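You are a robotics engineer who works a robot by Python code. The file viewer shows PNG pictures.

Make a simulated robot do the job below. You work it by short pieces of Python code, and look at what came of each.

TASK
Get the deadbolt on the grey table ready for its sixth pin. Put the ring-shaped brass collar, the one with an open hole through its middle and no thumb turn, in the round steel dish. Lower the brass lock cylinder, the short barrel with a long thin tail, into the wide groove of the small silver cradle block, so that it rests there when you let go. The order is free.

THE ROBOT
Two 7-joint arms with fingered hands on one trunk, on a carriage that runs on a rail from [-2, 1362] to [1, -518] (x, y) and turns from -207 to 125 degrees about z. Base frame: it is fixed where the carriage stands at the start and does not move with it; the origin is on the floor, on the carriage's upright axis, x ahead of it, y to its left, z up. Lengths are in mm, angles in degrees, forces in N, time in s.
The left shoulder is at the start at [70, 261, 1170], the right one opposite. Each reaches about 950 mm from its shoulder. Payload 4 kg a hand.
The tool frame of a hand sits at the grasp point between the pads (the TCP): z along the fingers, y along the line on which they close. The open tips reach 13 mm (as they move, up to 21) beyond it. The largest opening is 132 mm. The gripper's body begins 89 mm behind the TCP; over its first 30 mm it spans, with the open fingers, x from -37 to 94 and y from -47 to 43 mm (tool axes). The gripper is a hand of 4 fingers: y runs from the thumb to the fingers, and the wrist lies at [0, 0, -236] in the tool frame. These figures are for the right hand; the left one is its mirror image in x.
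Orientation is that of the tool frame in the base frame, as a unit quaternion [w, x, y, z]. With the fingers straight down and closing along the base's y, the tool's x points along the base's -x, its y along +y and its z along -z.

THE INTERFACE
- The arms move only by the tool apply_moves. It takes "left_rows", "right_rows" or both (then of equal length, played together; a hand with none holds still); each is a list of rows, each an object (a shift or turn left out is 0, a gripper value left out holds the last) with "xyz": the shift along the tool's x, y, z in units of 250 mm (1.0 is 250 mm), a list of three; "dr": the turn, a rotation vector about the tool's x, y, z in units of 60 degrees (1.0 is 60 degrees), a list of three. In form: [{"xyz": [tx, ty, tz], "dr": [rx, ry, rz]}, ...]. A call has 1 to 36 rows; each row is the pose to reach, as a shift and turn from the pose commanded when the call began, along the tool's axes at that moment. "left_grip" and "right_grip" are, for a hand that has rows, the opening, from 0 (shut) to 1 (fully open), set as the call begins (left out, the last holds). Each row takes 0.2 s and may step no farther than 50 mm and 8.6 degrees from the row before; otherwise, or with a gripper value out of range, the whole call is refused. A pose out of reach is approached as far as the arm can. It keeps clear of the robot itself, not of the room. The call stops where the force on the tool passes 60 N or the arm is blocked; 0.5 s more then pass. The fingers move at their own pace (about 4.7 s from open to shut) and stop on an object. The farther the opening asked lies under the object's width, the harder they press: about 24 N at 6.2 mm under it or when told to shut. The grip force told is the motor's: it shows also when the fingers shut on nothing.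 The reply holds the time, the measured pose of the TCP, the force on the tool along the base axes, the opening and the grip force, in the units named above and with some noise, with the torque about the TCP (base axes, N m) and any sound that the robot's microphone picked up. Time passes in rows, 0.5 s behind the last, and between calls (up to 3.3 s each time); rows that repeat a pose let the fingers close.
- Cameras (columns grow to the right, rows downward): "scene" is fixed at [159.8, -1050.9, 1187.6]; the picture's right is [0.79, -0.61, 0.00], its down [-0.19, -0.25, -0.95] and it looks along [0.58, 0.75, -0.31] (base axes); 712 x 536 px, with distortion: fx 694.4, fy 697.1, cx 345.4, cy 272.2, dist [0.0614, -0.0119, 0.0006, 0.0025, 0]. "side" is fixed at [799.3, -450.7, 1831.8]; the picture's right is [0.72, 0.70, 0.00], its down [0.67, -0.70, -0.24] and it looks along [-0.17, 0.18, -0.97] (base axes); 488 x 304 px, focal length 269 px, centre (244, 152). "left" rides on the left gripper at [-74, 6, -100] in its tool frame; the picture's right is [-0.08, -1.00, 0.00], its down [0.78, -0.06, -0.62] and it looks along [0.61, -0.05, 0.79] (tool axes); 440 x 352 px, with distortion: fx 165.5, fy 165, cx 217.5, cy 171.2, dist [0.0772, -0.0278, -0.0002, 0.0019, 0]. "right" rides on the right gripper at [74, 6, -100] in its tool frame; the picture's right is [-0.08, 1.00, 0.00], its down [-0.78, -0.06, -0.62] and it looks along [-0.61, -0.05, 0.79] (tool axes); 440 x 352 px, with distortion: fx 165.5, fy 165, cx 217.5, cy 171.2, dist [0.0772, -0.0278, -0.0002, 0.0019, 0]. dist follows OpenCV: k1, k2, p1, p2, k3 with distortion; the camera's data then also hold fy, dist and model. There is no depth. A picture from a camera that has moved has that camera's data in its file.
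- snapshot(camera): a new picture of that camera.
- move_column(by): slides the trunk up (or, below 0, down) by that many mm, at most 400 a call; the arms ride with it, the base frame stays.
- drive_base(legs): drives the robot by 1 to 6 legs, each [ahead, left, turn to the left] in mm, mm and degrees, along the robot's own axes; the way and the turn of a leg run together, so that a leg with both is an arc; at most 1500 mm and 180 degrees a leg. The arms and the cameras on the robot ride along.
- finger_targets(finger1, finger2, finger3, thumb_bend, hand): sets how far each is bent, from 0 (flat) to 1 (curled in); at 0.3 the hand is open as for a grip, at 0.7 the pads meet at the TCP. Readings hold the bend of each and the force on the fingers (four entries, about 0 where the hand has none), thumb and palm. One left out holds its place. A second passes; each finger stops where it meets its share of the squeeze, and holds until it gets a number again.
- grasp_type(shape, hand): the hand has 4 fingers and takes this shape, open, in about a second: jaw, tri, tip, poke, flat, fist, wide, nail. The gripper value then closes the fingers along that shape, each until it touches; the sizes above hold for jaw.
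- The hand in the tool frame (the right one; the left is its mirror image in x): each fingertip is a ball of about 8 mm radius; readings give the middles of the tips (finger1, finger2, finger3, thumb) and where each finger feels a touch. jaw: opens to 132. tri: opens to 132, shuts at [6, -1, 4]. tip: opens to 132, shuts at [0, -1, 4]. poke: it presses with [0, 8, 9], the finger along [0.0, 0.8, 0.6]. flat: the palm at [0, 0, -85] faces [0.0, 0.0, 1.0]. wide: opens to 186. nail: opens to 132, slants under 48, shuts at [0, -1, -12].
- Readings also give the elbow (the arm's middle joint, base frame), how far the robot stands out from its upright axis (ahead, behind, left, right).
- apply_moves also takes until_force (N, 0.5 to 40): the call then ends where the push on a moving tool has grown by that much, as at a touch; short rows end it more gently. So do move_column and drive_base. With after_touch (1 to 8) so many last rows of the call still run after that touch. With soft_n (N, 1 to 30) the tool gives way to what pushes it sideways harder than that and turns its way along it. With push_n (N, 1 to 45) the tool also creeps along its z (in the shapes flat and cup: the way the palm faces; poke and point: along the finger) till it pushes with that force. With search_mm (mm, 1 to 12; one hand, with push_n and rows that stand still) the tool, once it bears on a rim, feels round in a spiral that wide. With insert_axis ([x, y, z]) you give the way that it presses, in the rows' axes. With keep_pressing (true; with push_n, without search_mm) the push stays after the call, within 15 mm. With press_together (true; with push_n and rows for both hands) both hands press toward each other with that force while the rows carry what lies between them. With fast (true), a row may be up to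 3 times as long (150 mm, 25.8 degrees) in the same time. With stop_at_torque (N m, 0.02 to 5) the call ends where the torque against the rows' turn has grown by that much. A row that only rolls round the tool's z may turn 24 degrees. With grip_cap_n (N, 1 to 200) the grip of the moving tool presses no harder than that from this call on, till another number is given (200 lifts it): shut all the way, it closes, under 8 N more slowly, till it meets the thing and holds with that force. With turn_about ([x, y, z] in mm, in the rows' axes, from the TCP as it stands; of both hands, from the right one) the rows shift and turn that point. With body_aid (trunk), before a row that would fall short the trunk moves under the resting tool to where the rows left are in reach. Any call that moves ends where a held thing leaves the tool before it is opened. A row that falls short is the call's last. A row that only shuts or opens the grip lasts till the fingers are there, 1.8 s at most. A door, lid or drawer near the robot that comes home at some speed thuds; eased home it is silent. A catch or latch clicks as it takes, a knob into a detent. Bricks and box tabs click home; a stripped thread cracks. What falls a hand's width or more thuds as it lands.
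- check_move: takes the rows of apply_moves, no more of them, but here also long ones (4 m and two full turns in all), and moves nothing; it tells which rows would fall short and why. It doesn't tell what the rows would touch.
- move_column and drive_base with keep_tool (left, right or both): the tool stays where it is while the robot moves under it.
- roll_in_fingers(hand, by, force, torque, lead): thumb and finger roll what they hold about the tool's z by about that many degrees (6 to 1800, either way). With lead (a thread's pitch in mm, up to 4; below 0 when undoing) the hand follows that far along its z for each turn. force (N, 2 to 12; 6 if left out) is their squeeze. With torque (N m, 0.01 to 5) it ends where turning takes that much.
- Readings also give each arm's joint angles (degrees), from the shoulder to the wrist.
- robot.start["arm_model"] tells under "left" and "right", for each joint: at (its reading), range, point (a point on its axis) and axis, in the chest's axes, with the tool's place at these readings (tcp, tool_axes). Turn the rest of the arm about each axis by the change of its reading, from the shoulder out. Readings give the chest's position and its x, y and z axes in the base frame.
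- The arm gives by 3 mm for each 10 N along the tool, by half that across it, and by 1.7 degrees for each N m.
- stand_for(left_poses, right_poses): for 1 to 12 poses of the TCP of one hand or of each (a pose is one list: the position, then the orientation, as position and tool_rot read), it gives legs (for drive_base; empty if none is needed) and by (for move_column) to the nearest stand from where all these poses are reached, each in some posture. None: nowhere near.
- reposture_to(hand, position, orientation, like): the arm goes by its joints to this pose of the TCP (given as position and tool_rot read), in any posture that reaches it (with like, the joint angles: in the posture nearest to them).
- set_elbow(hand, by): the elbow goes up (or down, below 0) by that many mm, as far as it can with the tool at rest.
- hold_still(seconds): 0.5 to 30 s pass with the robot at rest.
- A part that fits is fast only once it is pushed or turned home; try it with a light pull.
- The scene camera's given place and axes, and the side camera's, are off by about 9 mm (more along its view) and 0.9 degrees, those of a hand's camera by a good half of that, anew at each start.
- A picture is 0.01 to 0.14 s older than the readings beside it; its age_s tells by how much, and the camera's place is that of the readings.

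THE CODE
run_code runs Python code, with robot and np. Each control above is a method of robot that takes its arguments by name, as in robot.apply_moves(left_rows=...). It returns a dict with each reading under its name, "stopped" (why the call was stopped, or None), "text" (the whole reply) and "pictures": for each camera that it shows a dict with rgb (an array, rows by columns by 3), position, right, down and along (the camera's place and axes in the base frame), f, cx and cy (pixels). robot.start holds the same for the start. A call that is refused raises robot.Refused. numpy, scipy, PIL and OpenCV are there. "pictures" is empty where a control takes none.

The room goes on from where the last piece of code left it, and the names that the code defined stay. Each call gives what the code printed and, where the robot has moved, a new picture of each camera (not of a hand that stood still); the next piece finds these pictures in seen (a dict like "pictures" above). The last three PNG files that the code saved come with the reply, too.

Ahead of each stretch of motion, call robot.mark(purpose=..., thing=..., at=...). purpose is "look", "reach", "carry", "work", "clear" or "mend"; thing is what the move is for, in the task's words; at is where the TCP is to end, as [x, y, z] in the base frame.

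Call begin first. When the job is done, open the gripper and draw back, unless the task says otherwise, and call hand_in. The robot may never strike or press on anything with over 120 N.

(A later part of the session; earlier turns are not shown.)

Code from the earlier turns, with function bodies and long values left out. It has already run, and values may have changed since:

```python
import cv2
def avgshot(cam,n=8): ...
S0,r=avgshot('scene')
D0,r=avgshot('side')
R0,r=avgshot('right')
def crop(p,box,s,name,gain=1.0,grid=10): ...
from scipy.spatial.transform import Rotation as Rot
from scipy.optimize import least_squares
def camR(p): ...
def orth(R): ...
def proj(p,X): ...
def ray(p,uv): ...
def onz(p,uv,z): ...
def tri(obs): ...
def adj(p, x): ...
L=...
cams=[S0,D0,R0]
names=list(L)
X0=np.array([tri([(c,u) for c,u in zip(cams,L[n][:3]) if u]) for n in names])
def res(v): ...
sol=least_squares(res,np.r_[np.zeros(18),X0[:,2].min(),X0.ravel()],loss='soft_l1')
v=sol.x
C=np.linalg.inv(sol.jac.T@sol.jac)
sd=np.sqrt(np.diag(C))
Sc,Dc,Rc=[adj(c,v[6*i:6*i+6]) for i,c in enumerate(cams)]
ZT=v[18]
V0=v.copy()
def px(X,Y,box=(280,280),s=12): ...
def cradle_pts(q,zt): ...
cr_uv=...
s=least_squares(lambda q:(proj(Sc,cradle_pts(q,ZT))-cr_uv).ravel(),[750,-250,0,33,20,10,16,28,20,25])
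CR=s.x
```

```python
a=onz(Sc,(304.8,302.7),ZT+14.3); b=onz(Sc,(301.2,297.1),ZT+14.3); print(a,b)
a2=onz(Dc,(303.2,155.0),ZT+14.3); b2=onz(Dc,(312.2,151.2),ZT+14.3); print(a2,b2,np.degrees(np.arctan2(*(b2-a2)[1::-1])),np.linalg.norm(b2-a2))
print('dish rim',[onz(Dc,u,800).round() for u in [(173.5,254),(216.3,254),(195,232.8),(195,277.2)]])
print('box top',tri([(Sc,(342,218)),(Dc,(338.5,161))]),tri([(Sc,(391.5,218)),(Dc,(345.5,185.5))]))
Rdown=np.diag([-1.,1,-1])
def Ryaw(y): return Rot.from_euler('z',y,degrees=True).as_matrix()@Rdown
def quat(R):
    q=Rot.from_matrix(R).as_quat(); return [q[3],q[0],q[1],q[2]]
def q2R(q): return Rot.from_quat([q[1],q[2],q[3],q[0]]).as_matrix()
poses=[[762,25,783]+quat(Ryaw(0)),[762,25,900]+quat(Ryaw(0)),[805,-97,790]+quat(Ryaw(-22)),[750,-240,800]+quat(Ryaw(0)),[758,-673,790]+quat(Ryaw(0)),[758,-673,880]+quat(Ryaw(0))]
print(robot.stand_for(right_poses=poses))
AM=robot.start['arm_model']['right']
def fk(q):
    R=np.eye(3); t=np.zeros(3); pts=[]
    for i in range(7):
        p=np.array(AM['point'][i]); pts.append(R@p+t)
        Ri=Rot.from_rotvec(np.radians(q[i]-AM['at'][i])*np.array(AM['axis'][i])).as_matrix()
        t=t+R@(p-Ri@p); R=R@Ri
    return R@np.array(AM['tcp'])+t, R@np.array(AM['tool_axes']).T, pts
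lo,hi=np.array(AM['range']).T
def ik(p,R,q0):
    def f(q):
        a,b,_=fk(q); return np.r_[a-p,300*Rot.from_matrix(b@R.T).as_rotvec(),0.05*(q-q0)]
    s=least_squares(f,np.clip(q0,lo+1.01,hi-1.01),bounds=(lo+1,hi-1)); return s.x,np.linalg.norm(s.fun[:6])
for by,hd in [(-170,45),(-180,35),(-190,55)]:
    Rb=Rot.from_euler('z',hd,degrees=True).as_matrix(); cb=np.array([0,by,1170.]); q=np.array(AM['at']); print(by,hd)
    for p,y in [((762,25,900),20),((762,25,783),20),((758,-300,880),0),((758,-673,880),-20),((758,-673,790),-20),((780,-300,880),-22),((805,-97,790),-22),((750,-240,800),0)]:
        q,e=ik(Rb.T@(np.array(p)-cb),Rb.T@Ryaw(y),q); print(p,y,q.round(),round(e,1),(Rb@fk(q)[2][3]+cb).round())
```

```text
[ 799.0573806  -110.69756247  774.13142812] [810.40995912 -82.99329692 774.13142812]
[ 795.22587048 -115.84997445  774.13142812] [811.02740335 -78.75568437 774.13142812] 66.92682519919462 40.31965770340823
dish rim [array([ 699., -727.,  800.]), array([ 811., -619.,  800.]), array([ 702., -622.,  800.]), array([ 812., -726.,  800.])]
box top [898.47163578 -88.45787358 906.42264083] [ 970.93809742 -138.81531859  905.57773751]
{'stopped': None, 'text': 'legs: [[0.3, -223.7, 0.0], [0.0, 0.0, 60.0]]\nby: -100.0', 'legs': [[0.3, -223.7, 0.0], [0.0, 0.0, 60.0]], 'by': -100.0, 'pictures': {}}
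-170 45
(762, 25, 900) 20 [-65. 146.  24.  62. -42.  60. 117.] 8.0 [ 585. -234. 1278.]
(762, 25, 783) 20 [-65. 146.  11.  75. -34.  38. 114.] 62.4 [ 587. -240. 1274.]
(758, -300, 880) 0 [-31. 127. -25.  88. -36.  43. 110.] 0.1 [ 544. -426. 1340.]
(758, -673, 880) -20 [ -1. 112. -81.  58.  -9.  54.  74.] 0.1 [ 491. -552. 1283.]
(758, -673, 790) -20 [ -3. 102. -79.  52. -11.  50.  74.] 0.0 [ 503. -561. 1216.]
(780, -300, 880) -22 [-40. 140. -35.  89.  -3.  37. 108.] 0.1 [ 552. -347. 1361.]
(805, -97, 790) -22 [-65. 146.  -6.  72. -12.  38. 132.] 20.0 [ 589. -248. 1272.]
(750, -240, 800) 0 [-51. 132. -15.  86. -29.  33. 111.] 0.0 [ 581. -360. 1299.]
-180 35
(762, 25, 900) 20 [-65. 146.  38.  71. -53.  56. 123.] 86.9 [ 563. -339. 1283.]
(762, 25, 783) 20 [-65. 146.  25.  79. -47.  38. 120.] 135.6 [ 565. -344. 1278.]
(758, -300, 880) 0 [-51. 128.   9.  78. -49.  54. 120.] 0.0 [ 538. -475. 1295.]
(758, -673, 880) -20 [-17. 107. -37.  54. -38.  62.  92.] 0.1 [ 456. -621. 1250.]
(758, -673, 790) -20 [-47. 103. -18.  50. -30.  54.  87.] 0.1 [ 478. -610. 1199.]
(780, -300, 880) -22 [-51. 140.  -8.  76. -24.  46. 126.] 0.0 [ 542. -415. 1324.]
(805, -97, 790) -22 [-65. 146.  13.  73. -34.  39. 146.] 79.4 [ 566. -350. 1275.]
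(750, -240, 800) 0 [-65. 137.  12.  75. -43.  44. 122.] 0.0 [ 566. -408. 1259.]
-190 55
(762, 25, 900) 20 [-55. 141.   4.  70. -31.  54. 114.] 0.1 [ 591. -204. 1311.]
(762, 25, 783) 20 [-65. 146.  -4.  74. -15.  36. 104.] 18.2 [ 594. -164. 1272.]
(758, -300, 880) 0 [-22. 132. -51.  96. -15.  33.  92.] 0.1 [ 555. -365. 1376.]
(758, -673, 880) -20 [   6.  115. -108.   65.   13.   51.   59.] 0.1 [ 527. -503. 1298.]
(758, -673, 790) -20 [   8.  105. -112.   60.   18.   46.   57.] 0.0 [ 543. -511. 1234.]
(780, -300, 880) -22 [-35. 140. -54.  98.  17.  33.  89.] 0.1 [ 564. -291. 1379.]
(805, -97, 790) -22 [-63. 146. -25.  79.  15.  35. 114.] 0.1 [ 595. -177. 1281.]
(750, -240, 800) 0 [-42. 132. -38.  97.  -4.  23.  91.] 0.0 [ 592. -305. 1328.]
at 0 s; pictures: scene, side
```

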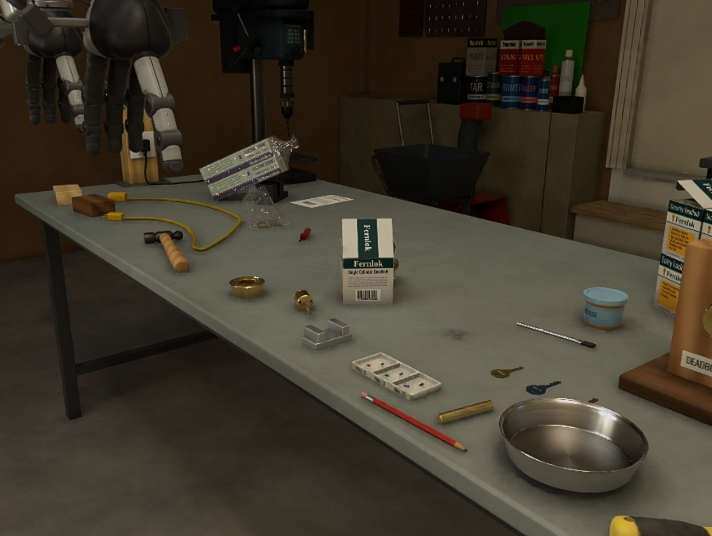

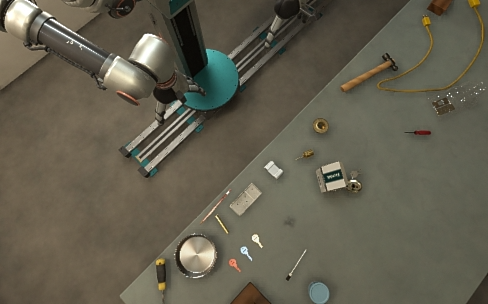

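```python
way=[((762,25,900),20),((762,25,783),20),((762,25,860),20),((758,-300,880),0),((758,-673,860),-20),((758,-673,790),-20),((770,-450,880),-22),((800,-130,880),-22),((805,-97,790),-22),((750,-240,800),0)]
for by,hd,dz in [(-224,60,-100),(-200,65,-100),(-190,70,0),(-190,70,-60),(-180,62,-80)]:
    Rb=Rot.from_euler('z',hd,degrees=True).as_matrix(); cb=np.array([0,by,1170.+dz]); q=np.array(AM['at']); print(by,hd,dz)
    p0=Rb@np.array(AM['tcp'])+cb; y0=hd
    for p,y in way:
        for t in np.linspace(0.2,1,5):
            q,e=ik(Rb.T@(p0+(np.array(p)-p0)*t-cb),Rb.T@Ryaw(y0+(y-y0)*t),q)
        p0=np.array(p);y0=y
        print('  ',p,y,q.round(),round(e,1),(Rb@fk(q)[2][3]+cb).round())
```

```text
-224 60 -100
   (762, 25, 900) 20 [-43. 140.  -0.  69. -32.  64. 115.] 0.0 [ 578. -228. 1257.]
   (762, 25, 783) 20 [-56. 138.   2.  70. -32.  52. 115.] 0.0 [ 600. -206. 1200.]
   (762, 25, 860) 20 [-47. 139.   1.  70. -32.  60. 115.] 0.0 [ 586. -221. 1240.]
   (758, -300, 880) 0 [  7. 130. -55.  93. -41.  54. 113.] 0.0 [ 517. -452. 1292.]
   (758, -673, 860) -20 [  41.  128. -108.   60.  -30.   64.   82.] 0.0 [ 462. -573. 1217.]
   (758, -673, 790) -20 [  47.  123. -116.   60.  -29.   57.   82.] 0.0 [ 476. -579. 1181.]
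   (770, -450, 880) -22 [ 20. 132. -78.  86. -36.  55. 114.] 0.0 [ 485. -505. 1283.]
   (800, -130, 880) -22 [-27. 134. -26.  79. -26.  56. 140.] 0.0 [ 570. -311. 1280.]
   (805, -97, 790) -22 [-43. 132. -18.  76. -24.  48. 141.] 0.0 [ 599. -270. 1227.]
   (750, -240, 800) 0 [-11. 126. -44.  95. -39.  42. 119.] 0.0 [ 563. -397. 1265.]
-200 65 -100
   (762, 25, 900) 20 [-31. 132.  -9.  76. -38.  63. 117.] 0.0 [ 585. -229. 1264.]
   (762, 25, 783) 20 [-45. 128.  -5.  77. -39.  51. 117.] 0.0 [ 610. -204. 1210.]
   (762, 25, 860) 20 [-35. 130.  -8.  77. -39.  59. 117.] 0.0 [ 594. -222. 1247.]
   (758, -300, 880) 0 [ 18. 133. -71.  94. -41.  53. 108.] 0.0 [ 505. -427. 1295.]
   (758, -673, 860) -20 [  52.  130. -119.   50.  -30.   69.   77.] 0.0 [ 466. -539. 1191.]
   (758, -673, 790) -20 [  60.  126. -127.   50.  -31.   63.   77.] 0.0 [ 475. -546. 1153.]
   (770, -450, 880) -22 [ 30. 134. -91.  83. -37.  57. 108.] 0.0 [ 477. -478. 1275.]
   (800, -130, 880) -22 [-13. 129. -39.  83. -33.  56. 140.] 0.0 [ 569. -309. 1280.]
   (805, -97, 790) -22 [-29. 124. -29.  79. -33.  48. 143.] 0.0 [ 604. -273. 1228.]
   (750, -240, 800) 0 [  5. 126. -63.  97. -41.  42. 116.] 0.0 [ 554. -383. 1266.]
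-190 70 0
   (762, 25, 900) 20 [-30. 122. -17.  81. -45.  53. 119.] 0.0 [ 613. -212. 1318.]
   (762, 25, 783) 20 [-53. 119.  -6.  76. -43.  42. 117.] 0.0 [ 632. -177. 1251.]
   (762, 25, 860) 20 [-37. 120. -14.  80. -45.  49. 119.] 0.0 [ 620. -200. 1298.]
   (758, -300, 880) 0 [ 19. 127. -88.  95. -34.  38.  99.] 0.0 [ 544. -382. 1360.]
   (758, -673, 860) -20 [  68.  126. -146.   42.  -18.   62.   68.] 0.1 [ 493. -508. 1223.]
   (758, -673, 790) -20 [  90.  127. -146.   31.  -38.   65.   72.] 0.0 [ 487. -516. 1144.]
   (770, -450, 880) -22 [  51.  130. -109.   78.  -46.   52.  110.] 0.0 [ 494. -482. 1301.]
   (800, -130, 880) -22 [ 25. 108. -58.  80. -66.  63. 154.] 0.0 [ 603. -358. 1257.]
   (805, -97, 790) -22 [ 22.  95. -56.  73. -74.  60. 157.] 0.0 [ 625. -328. 1183.]
   (750, -240, 800) 0 [ 31. 114. -87.  91. -58.  40. 122.] 0.0 [ 579. -392. 1278.]
-190 70 -60
   (762, 25, 900) 20 [-22. 124. -19.  81. -44.  59. 119.] 0.0 [ 599. -224. 1287.]
   (762, 25, 783) 20 [-40. 120. -12.  79. -45.  47. 119.] 0.0 [ 624. -197. 1227.]
   (762, 25, 860) 20 [-27. 123. -18.  81. -45.  55. 119.] 0.0 [ 608. -216. 1268.]
   (758, -300, 880) 0 [ 24. 133. -85.  94. -38.  47. 102.] 0.0 [ 514. -398. 1323.]
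   (758, -673, 860) -20 [  64.  130. -133.   42.  -27.   69.   71.] 0.1 [ 479. -513. 1190.]
   (758, -673, 790) -20 [  74.  128. -142.   39.  -28.   64.   71.] 0.0 [ 486. -516. 1144.]
   (770, -450, 880) -22 [  38.  134. -104.   81.  -34.   53.  103.] 0.0 [ 487. -455. 1295.]
   (800, -130, 880) -22 [ -2. 125. -53.  85. -37.  52. 140.] 0.0 [ 579. -300. 1301.]
   (805, -97, 790) -22 [-17. 116. -41.  80. -40.  46. 145.] 0.0 [ 615. -271. 1240.]
   (750, -240, 800) 0 [ 14. 123. -79.  96. -41.  37. 112.] 0.0 [ 564. -362. 1286.]
-180 62 -80
   (762, 25, 900) 20 [-35. 133.  -6.  77. -38.  61. 116.] 0.0 [ 586. -222. 1277.]
   (762, 25, 783) 20 [-50. 130.  -2.  76. -38.  48. 116.] 0.0 [ 611. -196. 1220.]
   (762, 25, 860) 20 [-39. 132.  -6.  77. -38.  56. 116.] 0.0 [ 595. -214. 1260.]
   (758, -300, 880) 0 [ 14. 131. -68.  94. -40.  51. 106.] 0.0 [ 510. -420. 1306.]
   (758, -673, 860) -20 [  50.  125. -120.   49.  -26.   67.   74.] 0.0 [ 472. -531. 1200.]
   (758, -673, 790) -20 [  59.  121. -130.   48.  -25.   61.   74.] 0.0 [ 483. -536. 1160.]
   (770, -450, 880) -22 [ 27. 131. -89.  82. -35.  55. 107.] 0.0 [ 482. -472. 1286.]
   (800, -130, 880) -22 [-18. 129. -35.  83. -33.  54. 140.] 0.0 [ 572. -302. 1291.]
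   (805, -97, 790) -22 [-35. 125. -24.  79. -32.  46. 141.] 0.0 [ 606. -264. 1238.]
   (750, -240, 800) 0 [ -1. 124. -58.  96. -41.  40. 115.] 0.0 [ 559. -376. 1274.]
at 0 s; pictures: none, as the robot has not moved
```

```python
def show(r,keys=('t','stopped','right_position','right_tool_rot','right_force','right_ft_torque','right_width','right_grasp_force','right_finger forces','right_fingertips','right_joint angles','right_elbow','robot x, y, heading','chest position')):
    for k in keys:
        if k in r: print(k,':',np.round(r[k],3).tolist() if not isinstance(r[k],(str,type(None))) else r[k])
robot.mark(purpose='reach',thing='brass collar',at=[762,25,783])
r=robot.drive_base(legs=[[0,-210,0],[0,0,62]]); show(r)
if not r['stopped']:
    r=robot.move_column(by=-100); print(r['text'])
last=r
```

```text
t : 4.2
stopped : None
right_position : [519.4, -4.8, 1094.2]
right_tool_rot : [-0.001, -0.503, 0.864, -0.001]
right_force : [0.2, -0.3, -1.0]
right_ft_torque : [0.0, -0.04, -0.01]
right_width : 132.0
right_grasp_force : 0.0
right_finger forces : [0.0, 0.0, 0.0, 0.0, 0.0, 0.0]
right_fingertips : [[23.0, 73.1, 5.4], [-0.2, 74.0, 4.8], [-23.4, 73.8, 5.2], [-0.4, -75.0, 3.8]]
right_joint angles : [-11.0, 141.3, 4.4, 112.5, -43.8, 64.9, 109.0]
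right_elbow : [505.2, -315.3, 1448.4]
robot x, y, heading : [-1.0, -207.8, 60.4]
chest position : [-1.6, -208.7, 1169.9]
t: 6.0
left_position: [191.2, 236.2, 991.6]
left_tool_rot: [-0.001, -0.502, 0.865, 0.0]
left_force: [0.7, 1.1, -0.6]
left_ft_torque: [0.03, 0.03, 0.01]
left_width: 131.8
left_grasp_force: 0.0
left_shape: jaw
left_bend: [0.3, 0.3, 0.3, 0.3]
left_finger forces: [0.0, 0.0, 0.1, 0.1, 0.1, 0.1]
left_fingertips: [[-23.0, 73.8, 4.6], [0.9, 73.8, 5.6], [23.5, 74.5, 5.3], [0.7, -75.7, 3.3]]
left_joint angles: [97.6, 20.7, -75.1, 92.1, -81.9, 107.2, -16.4]
left_elbow: [-105.8, 340.3, 1124.4]
right_position: [519.6, -5.5, 994.5]
right_tool_rot: [0.001, -0.502, 0.865, -0.001]
right_force: [0.3, 0.5, -0.1]
right_ft_torque: [0.03, 0.04, -0.01]
right_width: 132.0
right_grasp_force: 0.0
right_shape: jaw
right_bend: [0.3, 0.3, 0.3, 0.3]
right_finger forces: [0.0, 0.1, 0.0, 0.0, 0.0, 0.0]
right_fingertips: [[23.0, 73.1, 5.4], [-0.2, 74.0, 4.8], [-23.4, 73.8, 5.2], [-0.4, -75.0, 3.8]]
right_joint angles: [-10.9, 141.3, 4.4, 112.5, -43.8, 64.9, 109.0]
right_elbow: [503.5, -319.5, 1351.6]
trunk travel left (down, up): [-547.0, 393.0]
robot x, y, heading: [-1.0, -207.8, 60.3]
stands out: [1607.0, 510.0, 989.0, 571.0]
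chest position: [-0.0, -208.7, 1070.0]
chest axes: [[0.4949, 0.8689, 0.0003], [-0.8689, 0.4949, -0.0001], [-0.0002, -0.0002, 1.0]]
at 6 s; pictures: scene, right, left, side
```

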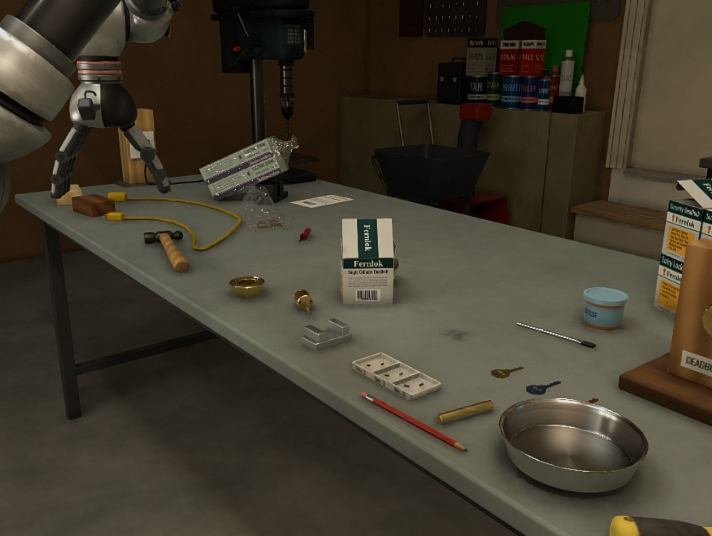

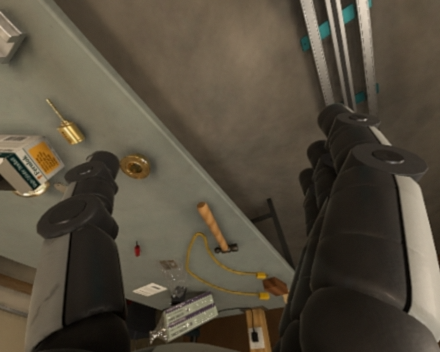

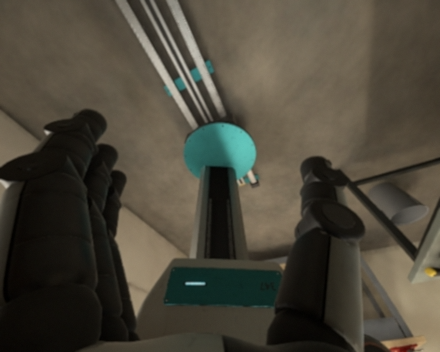

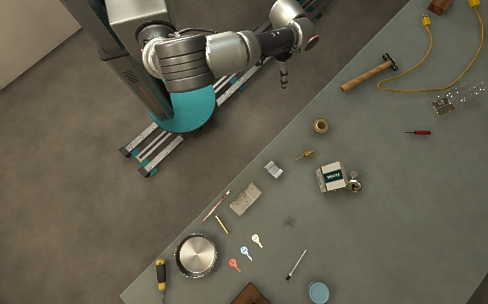

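```python
def avgshot(cam,n=8):
    ps=[robot.snapshot(camera=cam)['pictures'][cam] for i in range(n)]
    q=dict(ps[-1]); q['rgb']=np.mean([p['rgb'].astype(float) for p in ps],0)
    for k in ('position','right','down','along'): q[k]=np.mean([p[k] for p in ps],0)
    q['sd']=np.std([p['position'] for p in ps],0)
    return q
V={}
def views(k,r):
    V[k]=dict(S=avgshot('scene'),D=avgshot('side',4),R=avgshot('right'),r={a:b for a,b in r.items() if a!='pictures'}); return V[k]
v1=views(1,last); print(v1['R']['sd'],v1['R']['position'])
print(robot.snapshot(camera='right').keys())
def pose(r): return np.array(r['right_position'],float),q2R(r['right_tool_rot'])
def mkrows(p0,R0,pts):
    return [{'xyz':(R0.T@(np.array(p)-p0)/250).tolist(),'dr':(np.degrees(Rot.from_matrix(R0.T@R).as_rotvec())/60).tolist()} for p,R in pts]
def path(p0,R0,ctrl,R1,n,rot=(0,1)):
    from scipy.special import comb
    Pn=np.array([p0]+[np.array(c,float) for c in ctrl]); m=len(Pn)-1
    tt=np.linspace(0,1,400); B=sum(comb(m,i)*(tt**i*(1-tt)**(m-i))[:,None]*Pn[i] for i in range(m+1))
    sl=np.r_[0,np.cumsum(np.linalg.norm(np.diff(B,axis=0),axis=1))]+1e-9*tt; sl/=sl[-1]
    rv=Rot.from_matrix(R0.T@R1).as_rotvec(); out=[]
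    for k in range(1,n+1):
        u=k/n; s=0.25*u+0.75*(3*u*u-2*u**3)
        w=np.clip((s-rot[0])/(rot[1]-rot[0]),0,1)
        out.append((np.array([np.interp(s,sl,B[:,j]) for j in range(3)]),R0@Rot.from_rotvec(rv*w).as_matrix()))
    return out
p0,Rr=pose(last)
pts=path(p0,Rr,[[745,22,960],[762,25,865]],Ryaw(20),11)
print(robot.check_move(right_rows=mkrows(p0,Rr,pts+[([762,25,783],Ryaw(20)),([762,25,870],Ryaw(20)),([758,-300,880],Ryaw(0)),([757,-673,860],Ryaw(-20)),([757,-673,790],Ryaw(-20)),([757,-673,870],Ryaw(-20)),([770,-400,880],Ryaw(-20)),([803,-97,870],Ryaw(-22)),([803,-97,790],Ryaw(-22)),([750,-240,800],Ryaw(0))]))['text'])
crop(v1['R'],(0,10,170,200),6,'a.png',1.2)
```

```text
[0. 0. 0.] [ 479.   -65.3 1094.2]
dict_keys(['stopped', 'text', 'taken', 'pictures'])
every row is in reach
right fingertips at the last pose, as now bent (base frame): [[727.0, -165.0, 794.0], [750.0, -165.0, 794.0], [773.0, -165.0, 794.0], [751.0, -314.0, 795.0]]
at 6 s; pictures: scene, side, a.png
```

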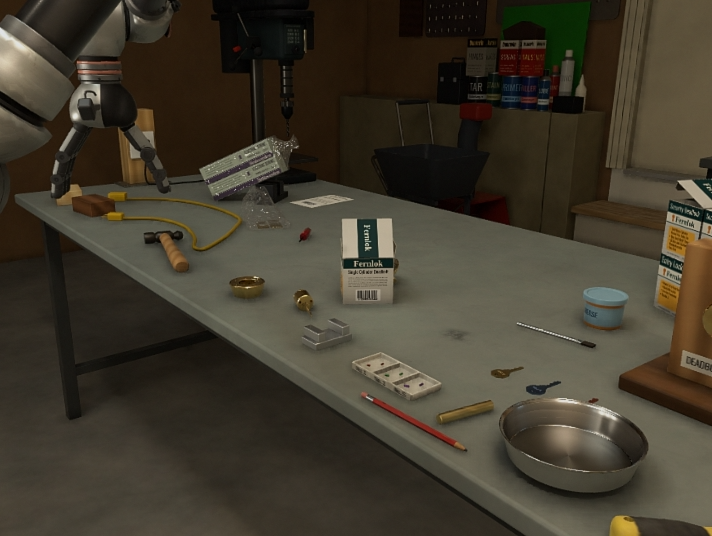

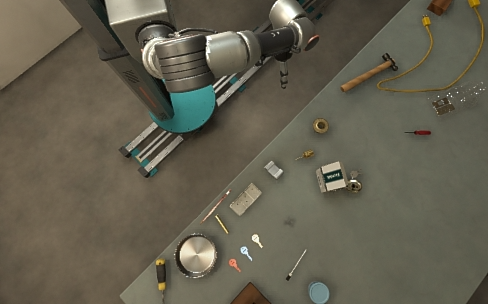

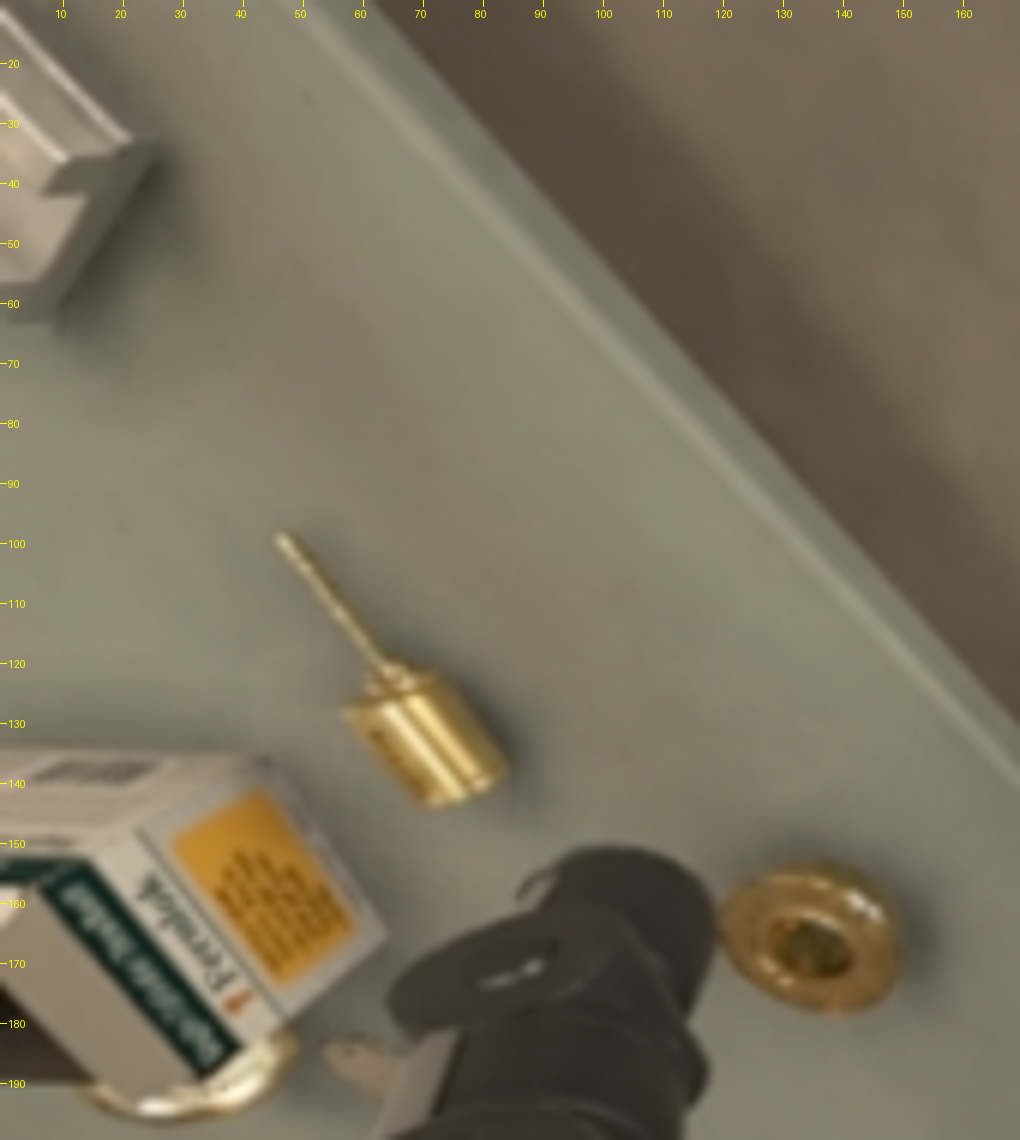

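```python
print(onz(adj(v1['R'],V0[12:18]),(134.7,166.5),784))
robot.mark(purpose='reach',thing='brass collar',at=[762,25,783])
pts=path(p0,Rr,[[745,22,960],[762,25,850]],Ryaw(20),11)
r=robot.apply_moves(right_rows=mkrows(p0,Rr,pts),right_grip=92/132); show(r); last=r
CMD=pts[-1]
v2=views(2,r)
crop(v2['R'],(0,0,440,352),3,'a.png',1.3,20)
crop(v2['S'],(180,150,360,330),6,'b.png',1.6,10)
```

```text
[764.53182185  21.28525314 784.        ]
t : 9.2
stopped : None
right_position : [761.7, 24.5, 850.6]
right_tool_rot : [-0.001, -0.176, 0.984, 0.002]
right_force : [0.9, -0.7, 0.3]
right_ft_torque : [-0.03, 0.0, 0.01]
right_width : 90.4
right_grasp_force : 0.1
right_finger forces : [0.1, 0.1, 0.0, 0.0, 0.0, 0.0]
right_fingertips : [[23.7, 54.2, 4.2], [0.5, 53.6, 4.4], [-23.4, 53.6, 4.9], [-0.8, -56.5, 3.3]]
right_joint angles : [-46.7, 132.2, 7.3, 70.9, -42.2, 61.9, 119.3]
right_elbow : [600.3, -234.9, 1219.9]
robot x, y, heading : [-1.0, -207.8, 60.3]
chest position : [0.2, -208.4, 1070.4]
at 9 s; pictures: scene, right, side, a.png, b.png
```

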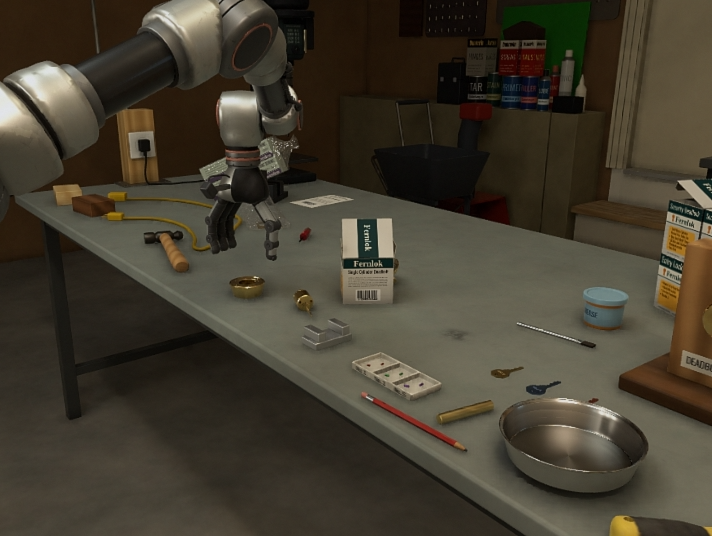

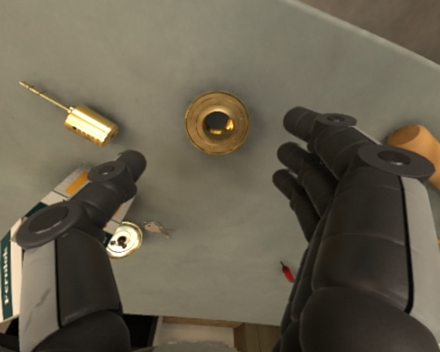

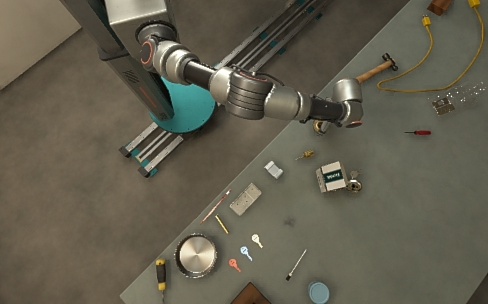

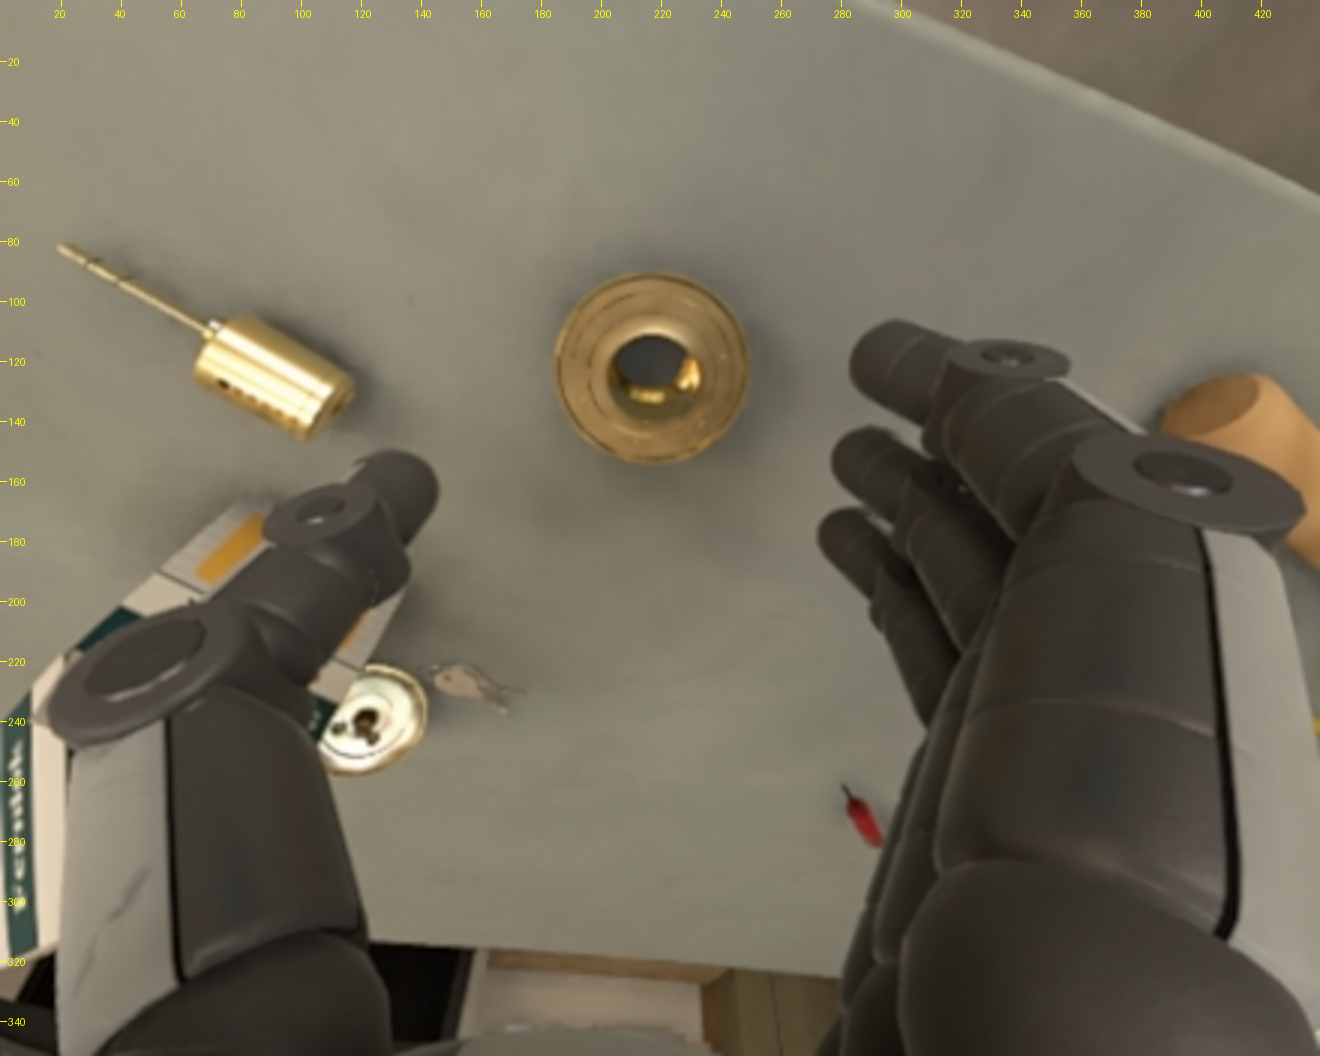

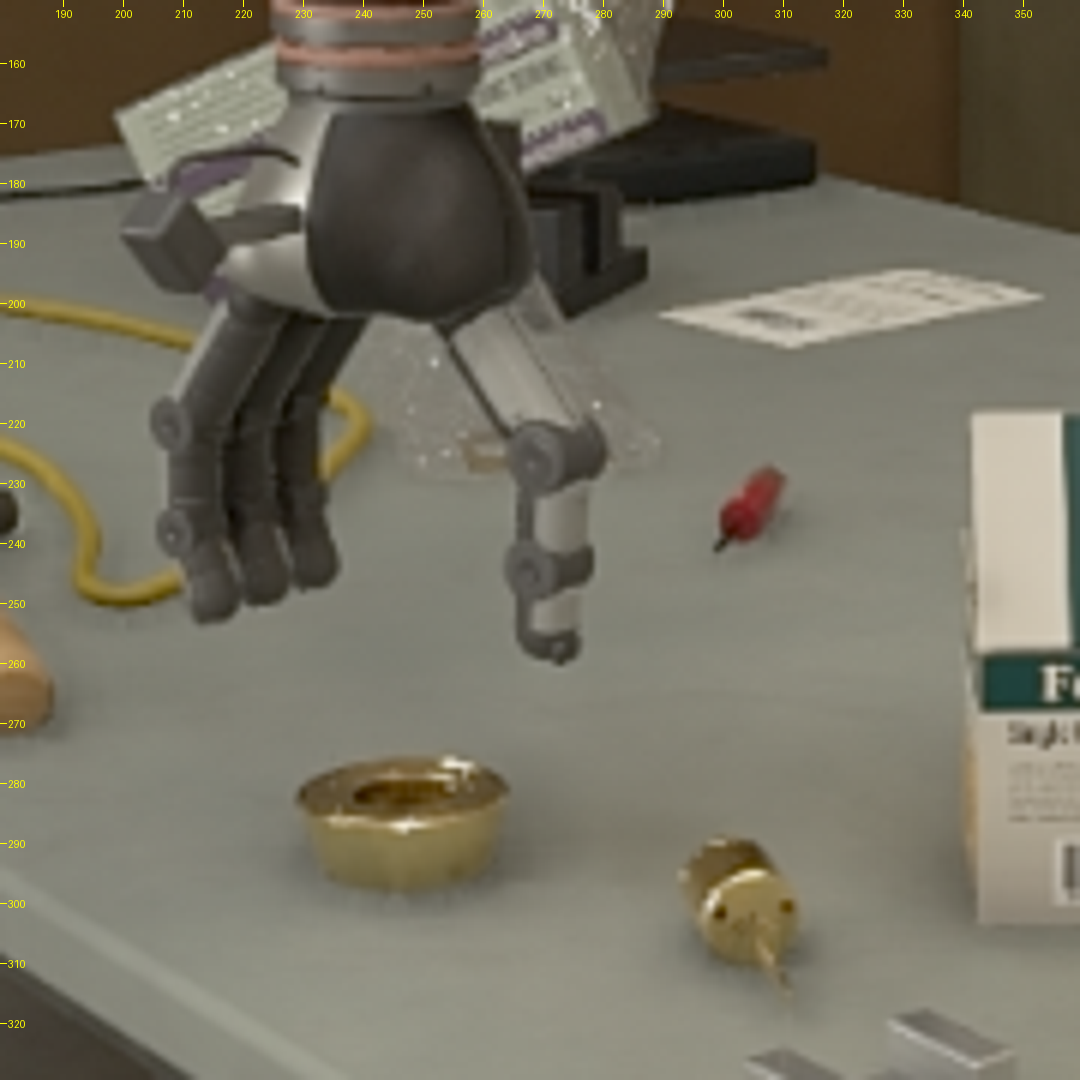

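```python
HV={0:R0,1:v1['R'],2:v2['R']}
OBS=[]; HT={}
for n,(a,b,c,h) in L.items():
    for k,u in zip(('S','D',0),(a,b,c)):
        if u: OBS.append((k,n,u,0.6))
    if h is not None: HT[n]=h
OBS+=[(1,'collar',(134.7,165.8),0.6),(2,'collar',(217.1,122.6),0.6),(1,'tail',(46.2,98.7),0.7),(2,'tail',(19,81.8),0.8),(2,'sd',(280.3,261),0.7),(1,'box1',(43.5,136),0.8)]
FIX=[] # (cam, xyz, uv, sd)
TIPS=[]# (tool xyz, uv, sd)
pp,RR=pose(v2['r']); ft=np.array([[23,53.8,4.6],[0,53.8,4.6],[-23,53.8,4.6],[0,-56,3.6]])
for t,u in zip(ft,[(215.2,249.7),(223.7,246.5),(232,243.7),(270.3,255.5)]): FIX.append(('S',pp+RR@t,u,0.7)); print(proj(Sc,pp+RR@t),u)
for t,u in zip(ft,[(296.2,120.2),(288.2,152.8),(281.8,178.5),(133.5,161.5)]): FIX.append((2,pp+RR@t,u,1.2)); print(proj(adj(HV[2],V0[12:18]),pp+RR@t),proj(HV[2],pp+RR@t),u)
def BA(verbose=True):
    global Sc,Dc,HC,ZT,PT,HM
    names=sorted({o[1] for o in OBS}); hk=list(HV); base={'S':S0,'D':D0,**HV}
    X0=np.array([tri([(base[k],u) for k,m,u,s in OBS if m==n]) for n in names]); n0=19+6*len(hk)
    def cams(v):
        c={'S':adj(S0,v[:6]),'D':adj(D0,v[6:12])}
        for i,k in enumerate(hk): c[k]=adj(HV[k],v[12:18]+v[19+6*i:25+6*i])
        return c
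    grp={k:[(names.index(m),u,s) for kk,m,u,s in OBS if kk==k] for k in base}
    def res(v):
        c=cams(v); X=v[n0:].reshape(-1,3); r=[]
        for k,g in grp.items():
            if g: r+=list(((proj(c[k],X[[a[0] for a in g]])-[a[1] for a in g])/np.array([a[2] for a in g])[:,None]).ravel())
        for k,x,u,s in FIX: r+=list((proj(c[k],x)[0]-u)/s)
        for n,h in HT.items(): r.append((X[names.index(n),2]-v[18]-h)/1.0)
        for i,k in enumerate((1,1,0.55)): r+=list(v[6*i:6*i+3]/(k*np.array([4.5,4.5,8])))+list(v[6*i+3:6*i+6]/(0.55*k))
        r+=list(v[19:n0]/np.tile([.4,.4,.4,.12,.12,.12],len(hk)))
        return np.array(r)
    s=least_squares(res,np.r_[np.zeros(18),760,np.zeros(6*len(hk)),X0.ravel()],loss='soft_l1'); v=s.x
    HC=cams(v); Sc,Dc=HC['S'],HC['D']; ZT=v[18]; PT=dict(zip(names,v[n0:].reshape(-1,3))); HM=v[12:18]
    sd=np.sqrt(np.diag(np.linalg.inv(s.jac.T@s.jac)))
    print(v[:18].reshape(3,6).round(2),'ZT',ZT.round(1),sd[18].round(1),'cost',s.cost)
    for k,m,u,sg in OBS:
        e=proj(HC[k],PT[m])[0]-u
        if np.abs(e).max()>1.2: print('resid',k,m,e.round(1))
BA()
print(PT['collar'],PT['tail'],PT['dish'])
print([onz(HC[2],u,PT['collar'][2]).round(1) for u in [(184.5,122.5),(249.7,122.5),(217,90),(217,154.3)]])
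```

```text
[[214.31133607 248.08608133]] (215.2, 249.7)
[[222.72972714 245.28060975]] (223.7, 246.5)
[[230.90481403 242.55528113]] (232, 243.7)
[[269.52771784 253.77211498]] (270.3, 255.5)
[[295.19344802 126.8877085 ]] [[293.4579723  127.44543359]] (296.2, 120.2)
[[287.80320985 157.3555415 ]] [[286.79154356 156.92632202]] (288.2, 152.8)
[[282.2279482  181.20743146]] [[281.73275614 180.16916386]] (281.8, 178.5)
[[138.5692199  165.81351862]] [[142.03856669 166.75305784]] (133.5, 161.5)
[[-0.24 -4.93  3.31  0.67 -0.06 -0.13]
 [-2.12  1.44  2.98 -0.31 -0.22 -0.05]
 [ 1.83  2.5   8.34 -0.01  0.29 -0.55]] ZT 763.1 1.7 cost 17.657793919494353
[759.27457563  27.1350931  786.56899109] [ 779.98832106 -152.10488182  772.1048196 ] [ 759.08522004 -667.84891378  774.77939234]
[array([767.8,  -2.7, 786.6]), array([749.7,  58.8, 786.6]), array([730.9,  19.7, 786.6]), array([793.9,  38.3, 786.6])]
at 9 s; pictures: none, as the robot has not moved
```

```python
def go(ctrl,R1,n,rot=(0,1),extra=0,**kw):
    global CMD,last
    p0,R0_=CMD; pts=path(np.array(p0,float),R0_,ctrl,R1,n,rot); pts+= [pts[-1]]*extra
    r=robot.apply_moves(right_rows=mkrows(p0,R0_,pts),**kw); last=r
    CMD=pts[-1] if not r['stopped'] else pose(r)
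    show(r,('t','stopped','right_position','right_tool_rot','right_force','right_ft_torque','right_width','right_grasp_force','right_finger forces','right_fingertips')); return r
def grip(w,n=1,**kw):
    global last
    r=robot.apply_moves(right_rows=[{'xyz':[0,0,0]}]*n,right_grip=w/132,**kw); last=r
    print('\n'.join(l for l in r['text'].split('\n') if not l.startswith('left'))); return r
robot.mark(purpose='reach',thing='brass collar',at=[760,28,780])
r=go([[760,28,780]],Ryaw(20),5)
v3=views(3,r)
if not r['stopped'] and abs(r['right_force'][2])<4:
    r=grip(50,1,grip_cap_n=14)
```

```text
t : 10.7
stopped : None
right_position : [759.9, 29.9, 780.3]
right_tool_rot : [-0.001, -0.176, 0.984, 0.002]
right_force : [-0.5, 0.1, -1.1]
right_ft_torque : [0.04, 0.02, 0.01]
right_width : 90.4
right_grasp_force : 0.1
right_finger forces : [0.0, 0.0, 0.1, 0.0, 0.0, 0.0]
right_fingertips : [[23.7, 54.2, 4.2], [0.5, 53.6, 4.4], [-23.4, 53.6, 4.9], [-0.8, -56.5, 3.3]]
t: 12.4
right_position: [759.5, 30.2, 779.3]
right_tool_rot: [-0.001, -0.176, 0.984, 0.003]
right_force: [-0.9, -0.8, 0.9]
right_mean force: [0.29, -0.05, -0.05]
right_ft_torque: [0.05, -0.01, 0.03]
right_width: 50.3
right_grasp_force: 7.8
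right_shape: jaw
right_bend: [0.59, 0.53, 0.56, 0.54]
right_finger forces: [0.9, 6.5, 3.7, 0.1, 10.9, 0.0]
right_fingertips: [[23.7, 26.9, 4.9], [0.5, 35.5, 6.4], [-22.9, 31.1, 5.0], [0.1, -35.6, 3.5]]
right_touch: [[18.2, 21.6, 2.3], [-0.9, 30.6, 3.7], [-20.1, 25.6, 3.4], [-2.0, -29.8, -0.5]]
right_joint angles: [-55.9, 131.7, 10.0, 70.2, -42.3, 55.0, 119.7]
right_elbow: [611.6, -219.2, 1184.7]
right joints allow a turn about the tool's z of: [70.0, -300.0]
trunk travel left (down, up): [-547.0, 393.0]
robot x, y, heading: [-1.0, -207.8, 60.3]
stands out: [1607.0, 510.0, 989.0, 651.0]
chest position: [0.2, -208.5, 1070.4]
chest axes: [[0.4949, 0.8689, 0.0], [-0.8689, 0.4949, 0.0], [0.0, 0.0, 1.0]]
at 12 s; pictures: scene, right, side
```

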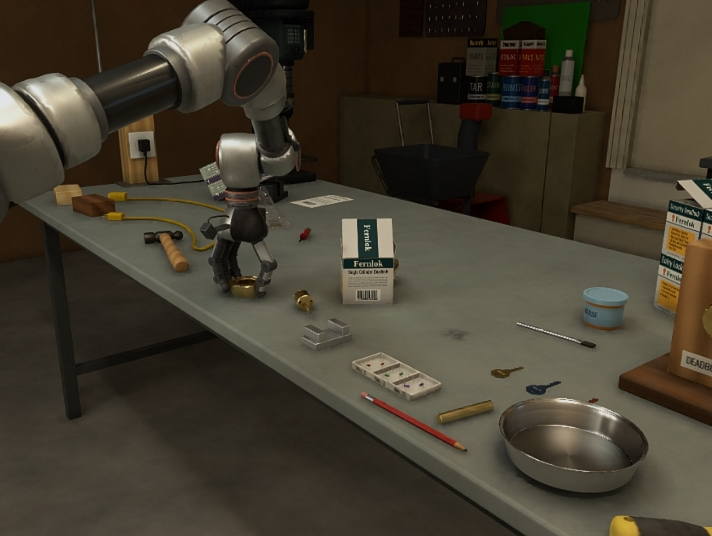

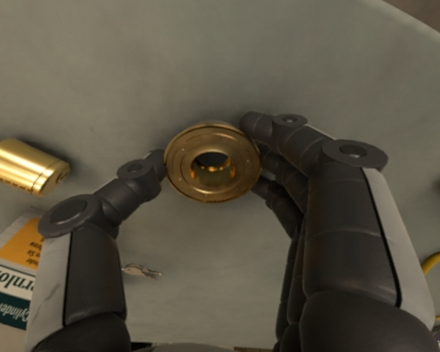

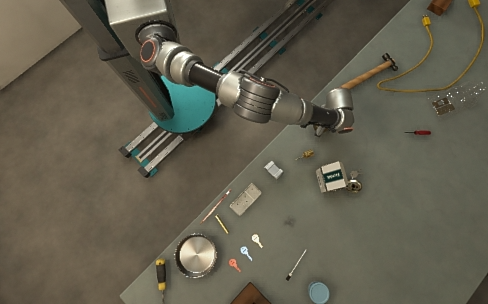

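```python
v4=views(4,last)
crop(v4['R'],(0,120,90,215),11,'a.png',1.1)
crop(v2['R'],(10,70,130,155),10,'b.png',1.0)
crop(v4['S'],(200,240,330,325),9,'c.png',1.6)
bx=(340,300)
rim=np.array([px(*a,bx,4) for a in [(637,492),(660,440),(740,401),(880,393),(1000,412),(1120,462),(1210,530),(1234,585),(1200,645),(1100,684),(1000,687),(880,671),(760,628),(680,574)]])
rimD=np.array([(173.5,254),(216.3,254),(195,232.8),(195,277.2)])
def f(q):
    return [np.linalg.norm(onz(Sc,u,q[2])[:2]-q[:2])-q[3] for u in rim]+[0.5*(np.linalg.norm(onz(Dc,u,q[2])[:2]-q[:2])-q[3]) for u in rimD]
s=least_squares(f,[757,-670,800,80]); print(s.x.round(1),np.round(s.fun,1))
for z in (763,766,770): print(z,onz(Sc,(568,455),z).round(1),[np.linalg.norm(onz(Sc,px(*a,bx,4),z)[:2]-s.x[:2]).round(1) for a in [(682,560),(760,511),(880,501),(1060,545),(1165,640)]])
```

```text
[ 757.7 -668.4  804.8   74.8] [-0.8 -0.1  0.4 -0.1  0.7 -1.2 -0.1  0.2 -0.3  0.2 -0.3  0.4  0.2 -0.3
  1.   0.9  0.1 -0. ]
763 [ 775.9 -657.1  763. ] [np.float64(70.9), np.float64(81.3), np.float64(87.2), np.float64(87.5), np.float64(74.2)]
766 [ 771.6 -659.8  766. ] [np.float64(68.4), np.float64(76.7), np.float64(81.7), np.float64(82.4), np.float64(71.3)]
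770 [ 765.9 -663.5  770. ] [np.float64(65.5), np.float64(70.7), np.float64(74.4), np.float64(75.8), np.float64(67.9)]
at 12 s; pictures: a.png, b.png, c.png
```

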